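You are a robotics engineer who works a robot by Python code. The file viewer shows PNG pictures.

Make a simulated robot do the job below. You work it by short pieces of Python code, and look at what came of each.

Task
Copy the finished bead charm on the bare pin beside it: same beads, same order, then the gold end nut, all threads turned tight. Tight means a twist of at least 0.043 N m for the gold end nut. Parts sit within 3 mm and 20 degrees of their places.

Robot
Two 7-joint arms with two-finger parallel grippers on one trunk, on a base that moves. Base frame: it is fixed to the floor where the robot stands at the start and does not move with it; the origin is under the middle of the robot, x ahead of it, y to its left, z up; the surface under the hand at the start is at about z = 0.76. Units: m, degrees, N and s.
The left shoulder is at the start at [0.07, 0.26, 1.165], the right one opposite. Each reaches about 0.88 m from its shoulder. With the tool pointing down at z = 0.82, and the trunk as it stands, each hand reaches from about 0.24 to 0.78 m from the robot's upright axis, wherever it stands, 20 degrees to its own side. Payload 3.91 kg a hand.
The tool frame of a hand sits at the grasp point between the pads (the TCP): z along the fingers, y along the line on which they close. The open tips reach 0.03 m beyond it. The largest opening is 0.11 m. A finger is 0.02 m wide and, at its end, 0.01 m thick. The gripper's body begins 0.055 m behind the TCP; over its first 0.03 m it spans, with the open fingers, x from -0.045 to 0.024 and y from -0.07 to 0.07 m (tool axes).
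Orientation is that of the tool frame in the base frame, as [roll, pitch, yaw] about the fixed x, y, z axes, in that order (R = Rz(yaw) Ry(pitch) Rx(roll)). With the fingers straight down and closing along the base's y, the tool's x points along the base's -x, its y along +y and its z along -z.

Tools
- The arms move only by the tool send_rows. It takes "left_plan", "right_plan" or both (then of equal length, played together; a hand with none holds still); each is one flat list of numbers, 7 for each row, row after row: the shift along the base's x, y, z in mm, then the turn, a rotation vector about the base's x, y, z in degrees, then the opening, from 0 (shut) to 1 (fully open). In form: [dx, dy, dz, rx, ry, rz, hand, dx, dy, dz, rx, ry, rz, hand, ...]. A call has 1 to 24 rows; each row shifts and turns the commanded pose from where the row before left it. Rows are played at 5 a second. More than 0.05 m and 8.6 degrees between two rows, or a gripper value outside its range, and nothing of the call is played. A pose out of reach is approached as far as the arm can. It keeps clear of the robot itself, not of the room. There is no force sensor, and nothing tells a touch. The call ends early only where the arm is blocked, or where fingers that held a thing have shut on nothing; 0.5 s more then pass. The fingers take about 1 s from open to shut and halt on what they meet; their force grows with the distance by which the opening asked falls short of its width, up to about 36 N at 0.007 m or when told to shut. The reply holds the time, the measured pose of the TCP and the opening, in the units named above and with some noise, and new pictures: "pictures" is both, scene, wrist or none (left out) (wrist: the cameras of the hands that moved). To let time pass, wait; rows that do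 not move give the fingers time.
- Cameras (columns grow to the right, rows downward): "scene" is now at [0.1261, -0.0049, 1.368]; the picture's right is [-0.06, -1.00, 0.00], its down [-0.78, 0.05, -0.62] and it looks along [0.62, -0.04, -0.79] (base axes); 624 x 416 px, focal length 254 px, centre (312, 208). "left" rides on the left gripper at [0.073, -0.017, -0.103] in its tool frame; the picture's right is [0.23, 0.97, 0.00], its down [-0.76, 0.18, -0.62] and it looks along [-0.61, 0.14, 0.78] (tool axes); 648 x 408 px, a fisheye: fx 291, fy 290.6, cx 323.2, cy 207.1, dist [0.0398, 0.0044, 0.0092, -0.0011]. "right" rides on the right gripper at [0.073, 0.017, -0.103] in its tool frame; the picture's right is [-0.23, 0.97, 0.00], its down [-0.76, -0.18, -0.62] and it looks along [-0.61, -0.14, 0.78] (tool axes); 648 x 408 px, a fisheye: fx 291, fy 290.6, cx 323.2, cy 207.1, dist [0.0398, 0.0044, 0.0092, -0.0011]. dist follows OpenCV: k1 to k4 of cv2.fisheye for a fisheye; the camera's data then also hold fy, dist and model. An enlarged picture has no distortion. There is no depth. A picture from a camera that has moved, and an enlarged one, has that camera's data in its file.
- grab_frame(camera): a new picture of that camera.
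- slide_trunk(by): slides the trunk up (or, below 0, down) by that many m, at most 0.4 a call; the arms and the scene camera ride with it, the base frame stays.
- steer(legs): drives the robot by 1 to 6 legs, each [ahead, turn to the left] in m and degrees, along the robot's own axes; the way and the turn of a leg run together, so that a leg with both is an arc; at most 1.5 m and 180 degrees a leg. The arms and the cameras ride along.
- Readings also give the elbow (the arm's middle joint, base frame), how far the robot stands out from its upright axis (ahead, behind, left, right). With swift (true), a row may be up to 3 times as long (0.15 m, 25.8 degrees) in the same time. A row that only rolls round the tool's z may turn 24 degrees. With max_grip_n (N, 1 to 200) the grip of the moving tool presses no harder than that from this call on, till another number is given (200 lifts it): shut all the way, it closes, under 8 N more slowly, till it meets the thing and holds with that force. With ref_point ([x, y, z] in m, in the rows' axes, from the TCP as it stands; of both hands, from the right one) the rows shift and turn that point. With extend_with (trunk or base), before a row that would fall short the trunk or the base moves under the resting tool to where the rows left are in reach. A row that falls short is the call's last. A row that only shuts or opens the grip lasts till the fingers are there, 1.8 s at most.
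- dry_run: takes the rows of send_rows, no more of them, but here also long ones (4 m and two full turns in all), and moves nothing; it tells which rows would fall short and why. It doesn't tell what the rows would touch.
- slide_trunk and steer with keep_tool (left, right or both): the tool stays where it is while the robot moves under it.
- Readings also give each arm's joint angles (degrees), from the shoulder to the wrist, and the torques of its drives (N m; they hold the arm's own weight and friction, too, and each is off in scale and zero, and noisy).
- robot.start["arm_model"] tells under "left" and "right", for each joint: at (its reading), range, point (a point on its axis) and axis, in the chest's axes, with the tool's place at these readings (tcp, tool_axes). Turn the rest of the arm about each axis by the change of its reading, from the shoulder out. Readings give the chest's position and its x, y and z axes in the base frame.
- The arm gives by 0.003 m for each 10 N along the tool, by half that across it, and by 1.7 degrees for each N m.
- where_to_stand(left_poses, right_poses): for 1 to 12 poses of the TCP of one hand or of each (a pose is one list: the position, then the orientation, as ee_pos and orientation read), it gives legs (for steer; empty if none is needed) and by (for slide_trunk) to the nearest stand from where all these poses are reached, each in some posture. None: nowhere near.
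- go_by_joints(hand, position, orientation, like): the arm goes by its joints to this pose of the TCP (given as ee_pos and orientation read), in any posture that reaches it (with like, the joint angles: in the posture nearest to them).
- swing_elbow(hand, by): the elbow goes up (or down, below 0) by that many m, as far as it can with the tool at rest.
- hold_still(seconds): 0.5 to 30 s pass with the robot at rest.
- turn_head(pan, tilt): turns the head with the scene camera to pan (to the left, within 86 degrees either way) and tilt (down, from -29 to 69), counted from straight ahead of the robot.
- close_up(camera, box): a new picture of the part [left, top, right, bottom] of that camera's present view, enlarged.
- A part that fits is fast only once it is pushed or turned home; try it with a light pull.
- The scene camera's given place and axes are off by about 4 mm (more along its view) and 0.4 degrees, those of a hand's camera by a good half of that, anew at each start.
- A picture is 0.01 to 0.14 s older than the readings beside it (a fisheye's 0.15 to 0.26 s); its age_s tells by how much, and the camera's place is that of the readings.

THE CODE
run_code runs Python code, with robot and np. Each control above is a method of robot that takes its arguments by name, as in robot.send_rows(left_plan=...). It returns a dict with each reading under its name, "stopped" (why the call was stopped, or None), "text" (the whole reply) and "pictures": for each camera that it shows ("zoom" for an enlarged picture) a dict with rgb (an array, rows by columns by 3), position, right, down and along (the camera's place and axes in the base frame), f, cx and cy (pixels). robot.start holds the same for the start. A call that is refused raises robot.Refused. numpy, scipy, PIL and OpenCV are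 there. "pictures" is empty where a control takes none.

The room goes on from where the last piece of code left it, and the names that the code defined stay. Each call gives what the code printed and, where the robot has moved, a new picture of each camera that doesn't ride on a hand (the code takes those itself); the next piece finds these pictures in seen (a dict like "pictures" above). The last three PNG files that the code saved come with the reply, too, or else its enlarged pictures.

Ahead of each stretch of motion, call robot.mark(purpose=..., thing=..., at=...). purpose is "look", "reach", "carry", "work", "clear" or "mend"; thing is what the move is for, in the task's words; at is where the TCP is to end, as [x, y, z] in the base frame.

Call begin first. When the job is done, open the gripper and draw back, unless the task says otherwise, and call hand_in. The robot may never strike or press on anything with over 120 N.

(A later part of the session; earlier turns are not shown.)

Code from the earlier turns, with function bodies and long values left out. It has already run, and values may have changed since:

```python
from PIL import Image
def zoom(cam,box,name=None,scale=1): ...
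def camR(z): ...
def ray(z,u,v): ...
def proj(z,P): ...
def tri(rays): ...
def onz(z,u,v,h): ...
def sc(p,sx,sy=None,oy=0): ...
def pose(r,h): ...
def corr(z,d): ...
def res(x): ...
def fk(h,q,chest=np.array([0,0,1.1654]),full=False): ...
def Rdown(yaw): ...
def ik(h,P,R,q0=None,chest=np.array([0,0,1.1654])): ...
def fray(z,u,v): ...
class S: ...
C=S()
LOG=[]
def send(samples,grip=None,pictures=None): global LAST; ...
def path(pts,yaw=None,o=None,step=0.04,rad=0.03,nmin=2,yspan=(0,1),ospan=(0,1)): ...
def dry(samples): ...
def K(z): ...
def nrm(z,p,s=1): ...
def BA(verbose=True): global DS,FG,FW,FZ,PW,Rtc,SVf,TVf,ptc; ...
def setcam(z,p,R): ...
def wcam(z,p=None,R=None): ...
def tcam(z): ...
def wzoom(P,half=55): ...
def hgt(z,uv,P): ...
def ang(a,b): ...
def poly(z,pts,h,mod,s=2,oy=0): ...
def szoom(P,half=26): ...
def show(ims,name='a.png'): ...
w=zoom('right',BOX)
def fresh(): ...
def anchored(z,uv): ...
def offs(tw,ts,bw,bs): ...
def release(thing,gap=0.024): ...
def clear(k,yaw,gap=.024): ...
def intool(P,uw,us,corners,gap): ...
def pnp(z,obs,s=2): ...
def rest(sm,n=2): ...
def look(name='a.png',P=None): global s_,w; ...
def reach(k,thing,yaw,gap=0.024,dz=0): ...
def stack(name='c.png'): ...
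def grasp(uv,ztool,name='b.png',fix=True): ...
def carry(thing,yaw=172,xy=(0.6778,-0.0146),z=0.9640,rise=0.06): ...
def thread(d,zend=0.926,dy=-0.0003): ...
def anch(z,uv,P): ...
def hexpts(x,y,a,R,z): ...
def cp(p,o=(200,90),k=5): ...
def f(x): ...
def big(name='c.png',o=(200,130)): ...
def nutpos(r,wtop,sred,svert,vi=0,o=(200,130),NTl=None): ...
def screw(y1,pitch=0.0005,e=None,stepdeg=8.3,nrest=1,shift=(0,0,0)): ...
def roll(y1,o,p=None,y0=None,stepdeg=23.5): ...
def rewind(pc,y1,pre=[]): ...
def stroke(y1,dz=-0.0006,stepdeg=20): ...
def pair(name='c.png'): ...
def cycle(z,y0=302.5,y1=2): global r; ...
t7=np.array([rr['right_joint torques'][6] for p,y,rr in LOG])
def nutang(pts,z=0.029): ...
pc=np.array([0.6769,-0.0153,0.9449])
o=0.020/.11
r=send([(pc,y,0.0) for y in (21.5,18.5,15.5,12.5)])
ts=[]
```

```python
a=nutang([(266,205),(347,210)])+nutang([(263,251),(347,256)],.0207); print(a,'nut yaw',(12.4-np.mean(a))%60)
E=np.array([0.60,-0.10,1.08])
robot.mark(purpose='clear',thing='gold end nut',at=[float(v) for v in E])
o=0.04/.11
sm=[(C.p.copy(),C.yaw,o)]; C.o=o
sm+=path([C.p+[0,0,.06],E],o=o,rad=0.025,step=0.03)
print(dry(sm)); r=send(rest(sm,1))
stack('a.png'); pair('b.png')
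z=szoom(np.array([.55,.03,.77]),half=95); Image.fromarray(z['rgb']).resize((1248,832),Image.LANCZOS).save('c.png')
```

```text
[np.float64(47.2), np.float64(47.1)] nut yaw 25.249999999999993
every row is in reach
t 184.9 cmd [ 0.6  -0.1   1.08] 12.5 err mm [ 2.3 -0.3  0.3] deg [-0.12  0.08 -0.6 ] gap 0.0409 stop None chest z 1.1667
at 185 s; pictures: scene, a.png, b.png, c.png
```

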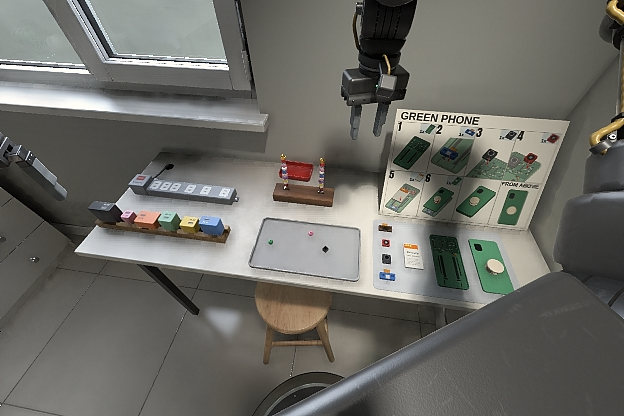

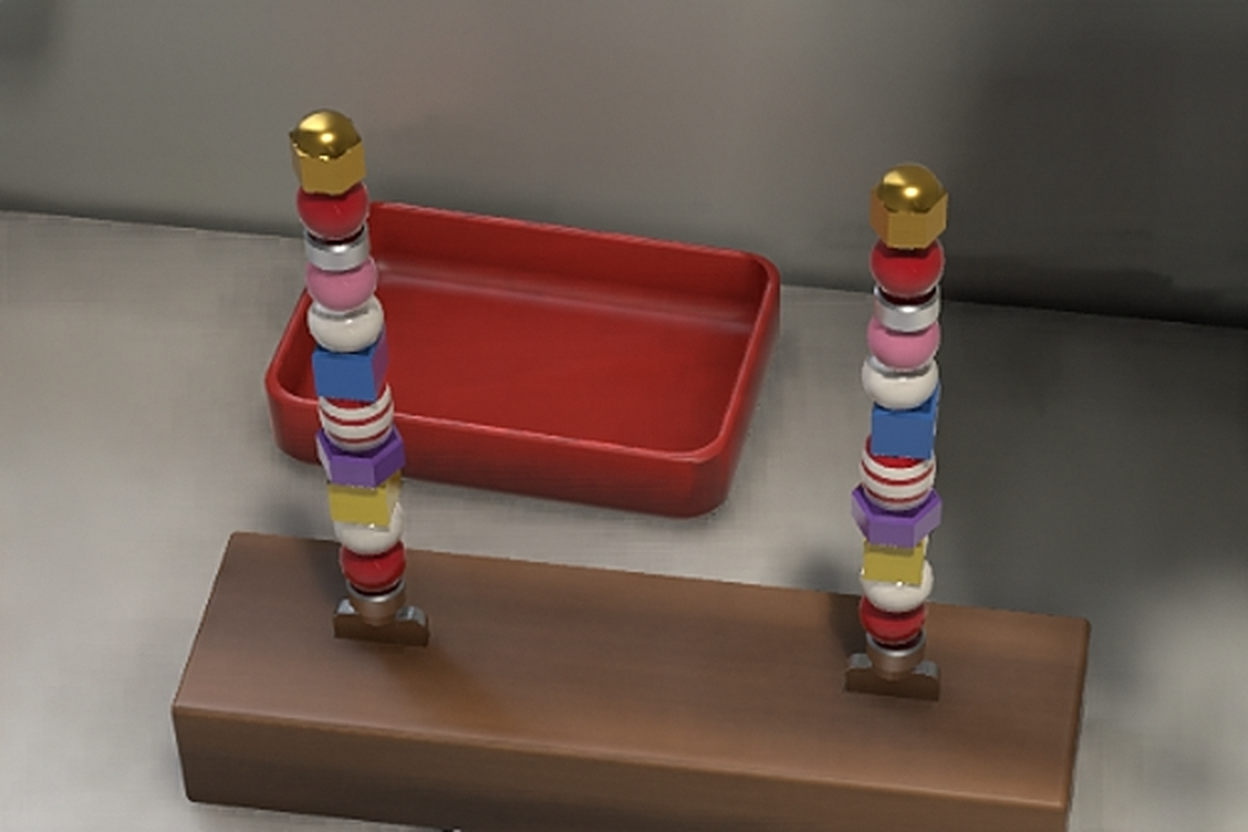

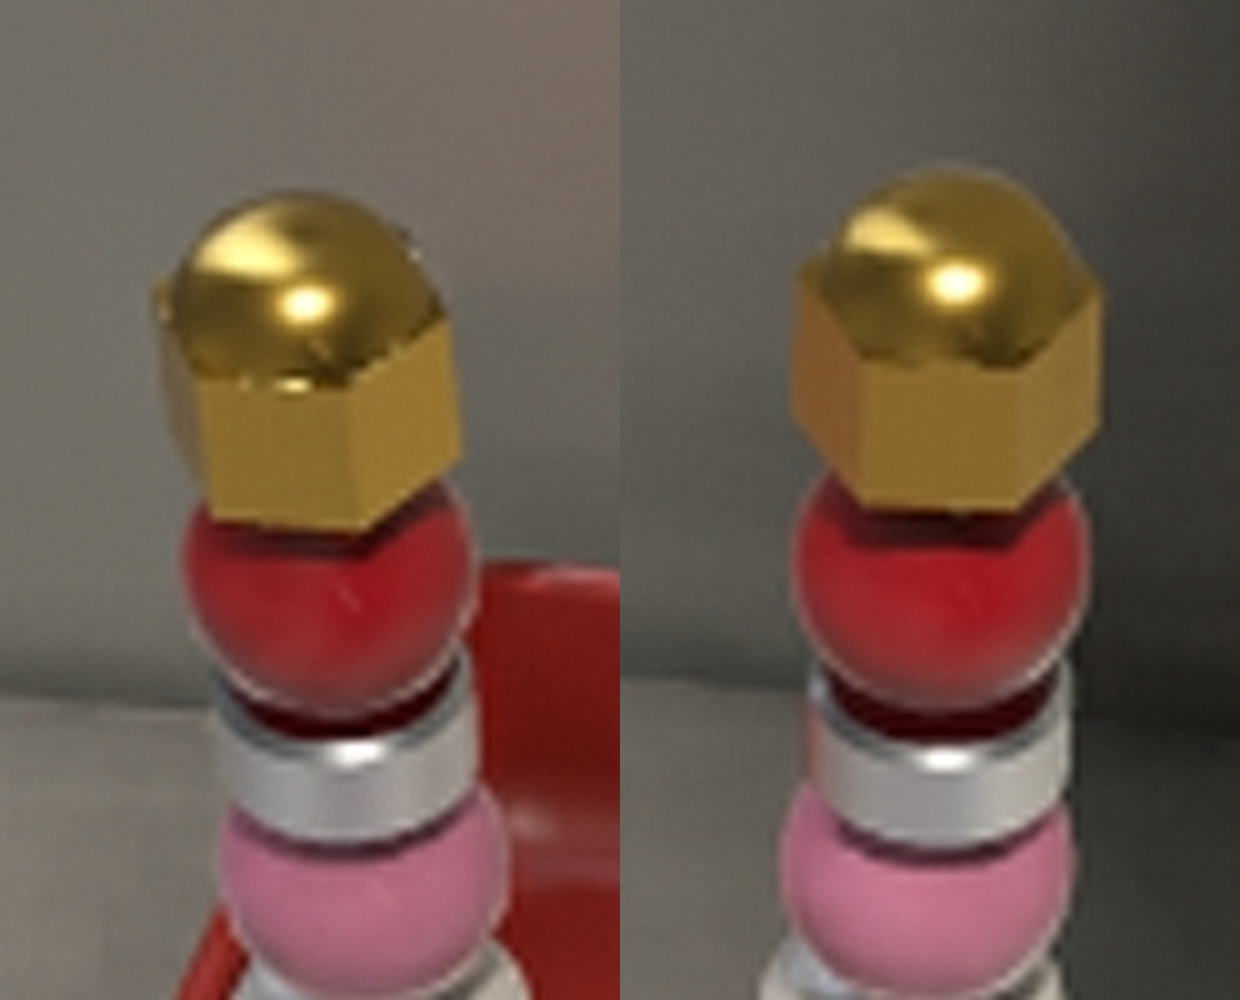

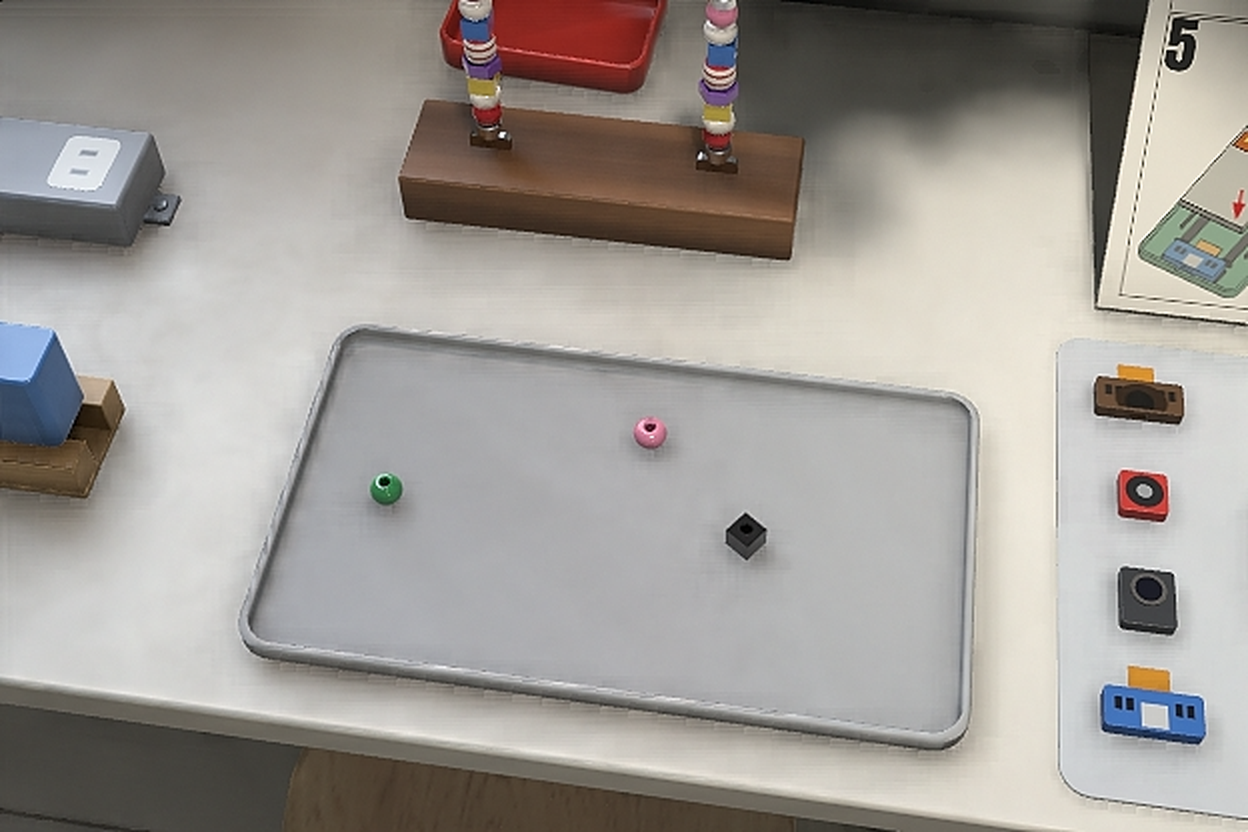

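Request:
hand_in()

```text
Handed in.
```

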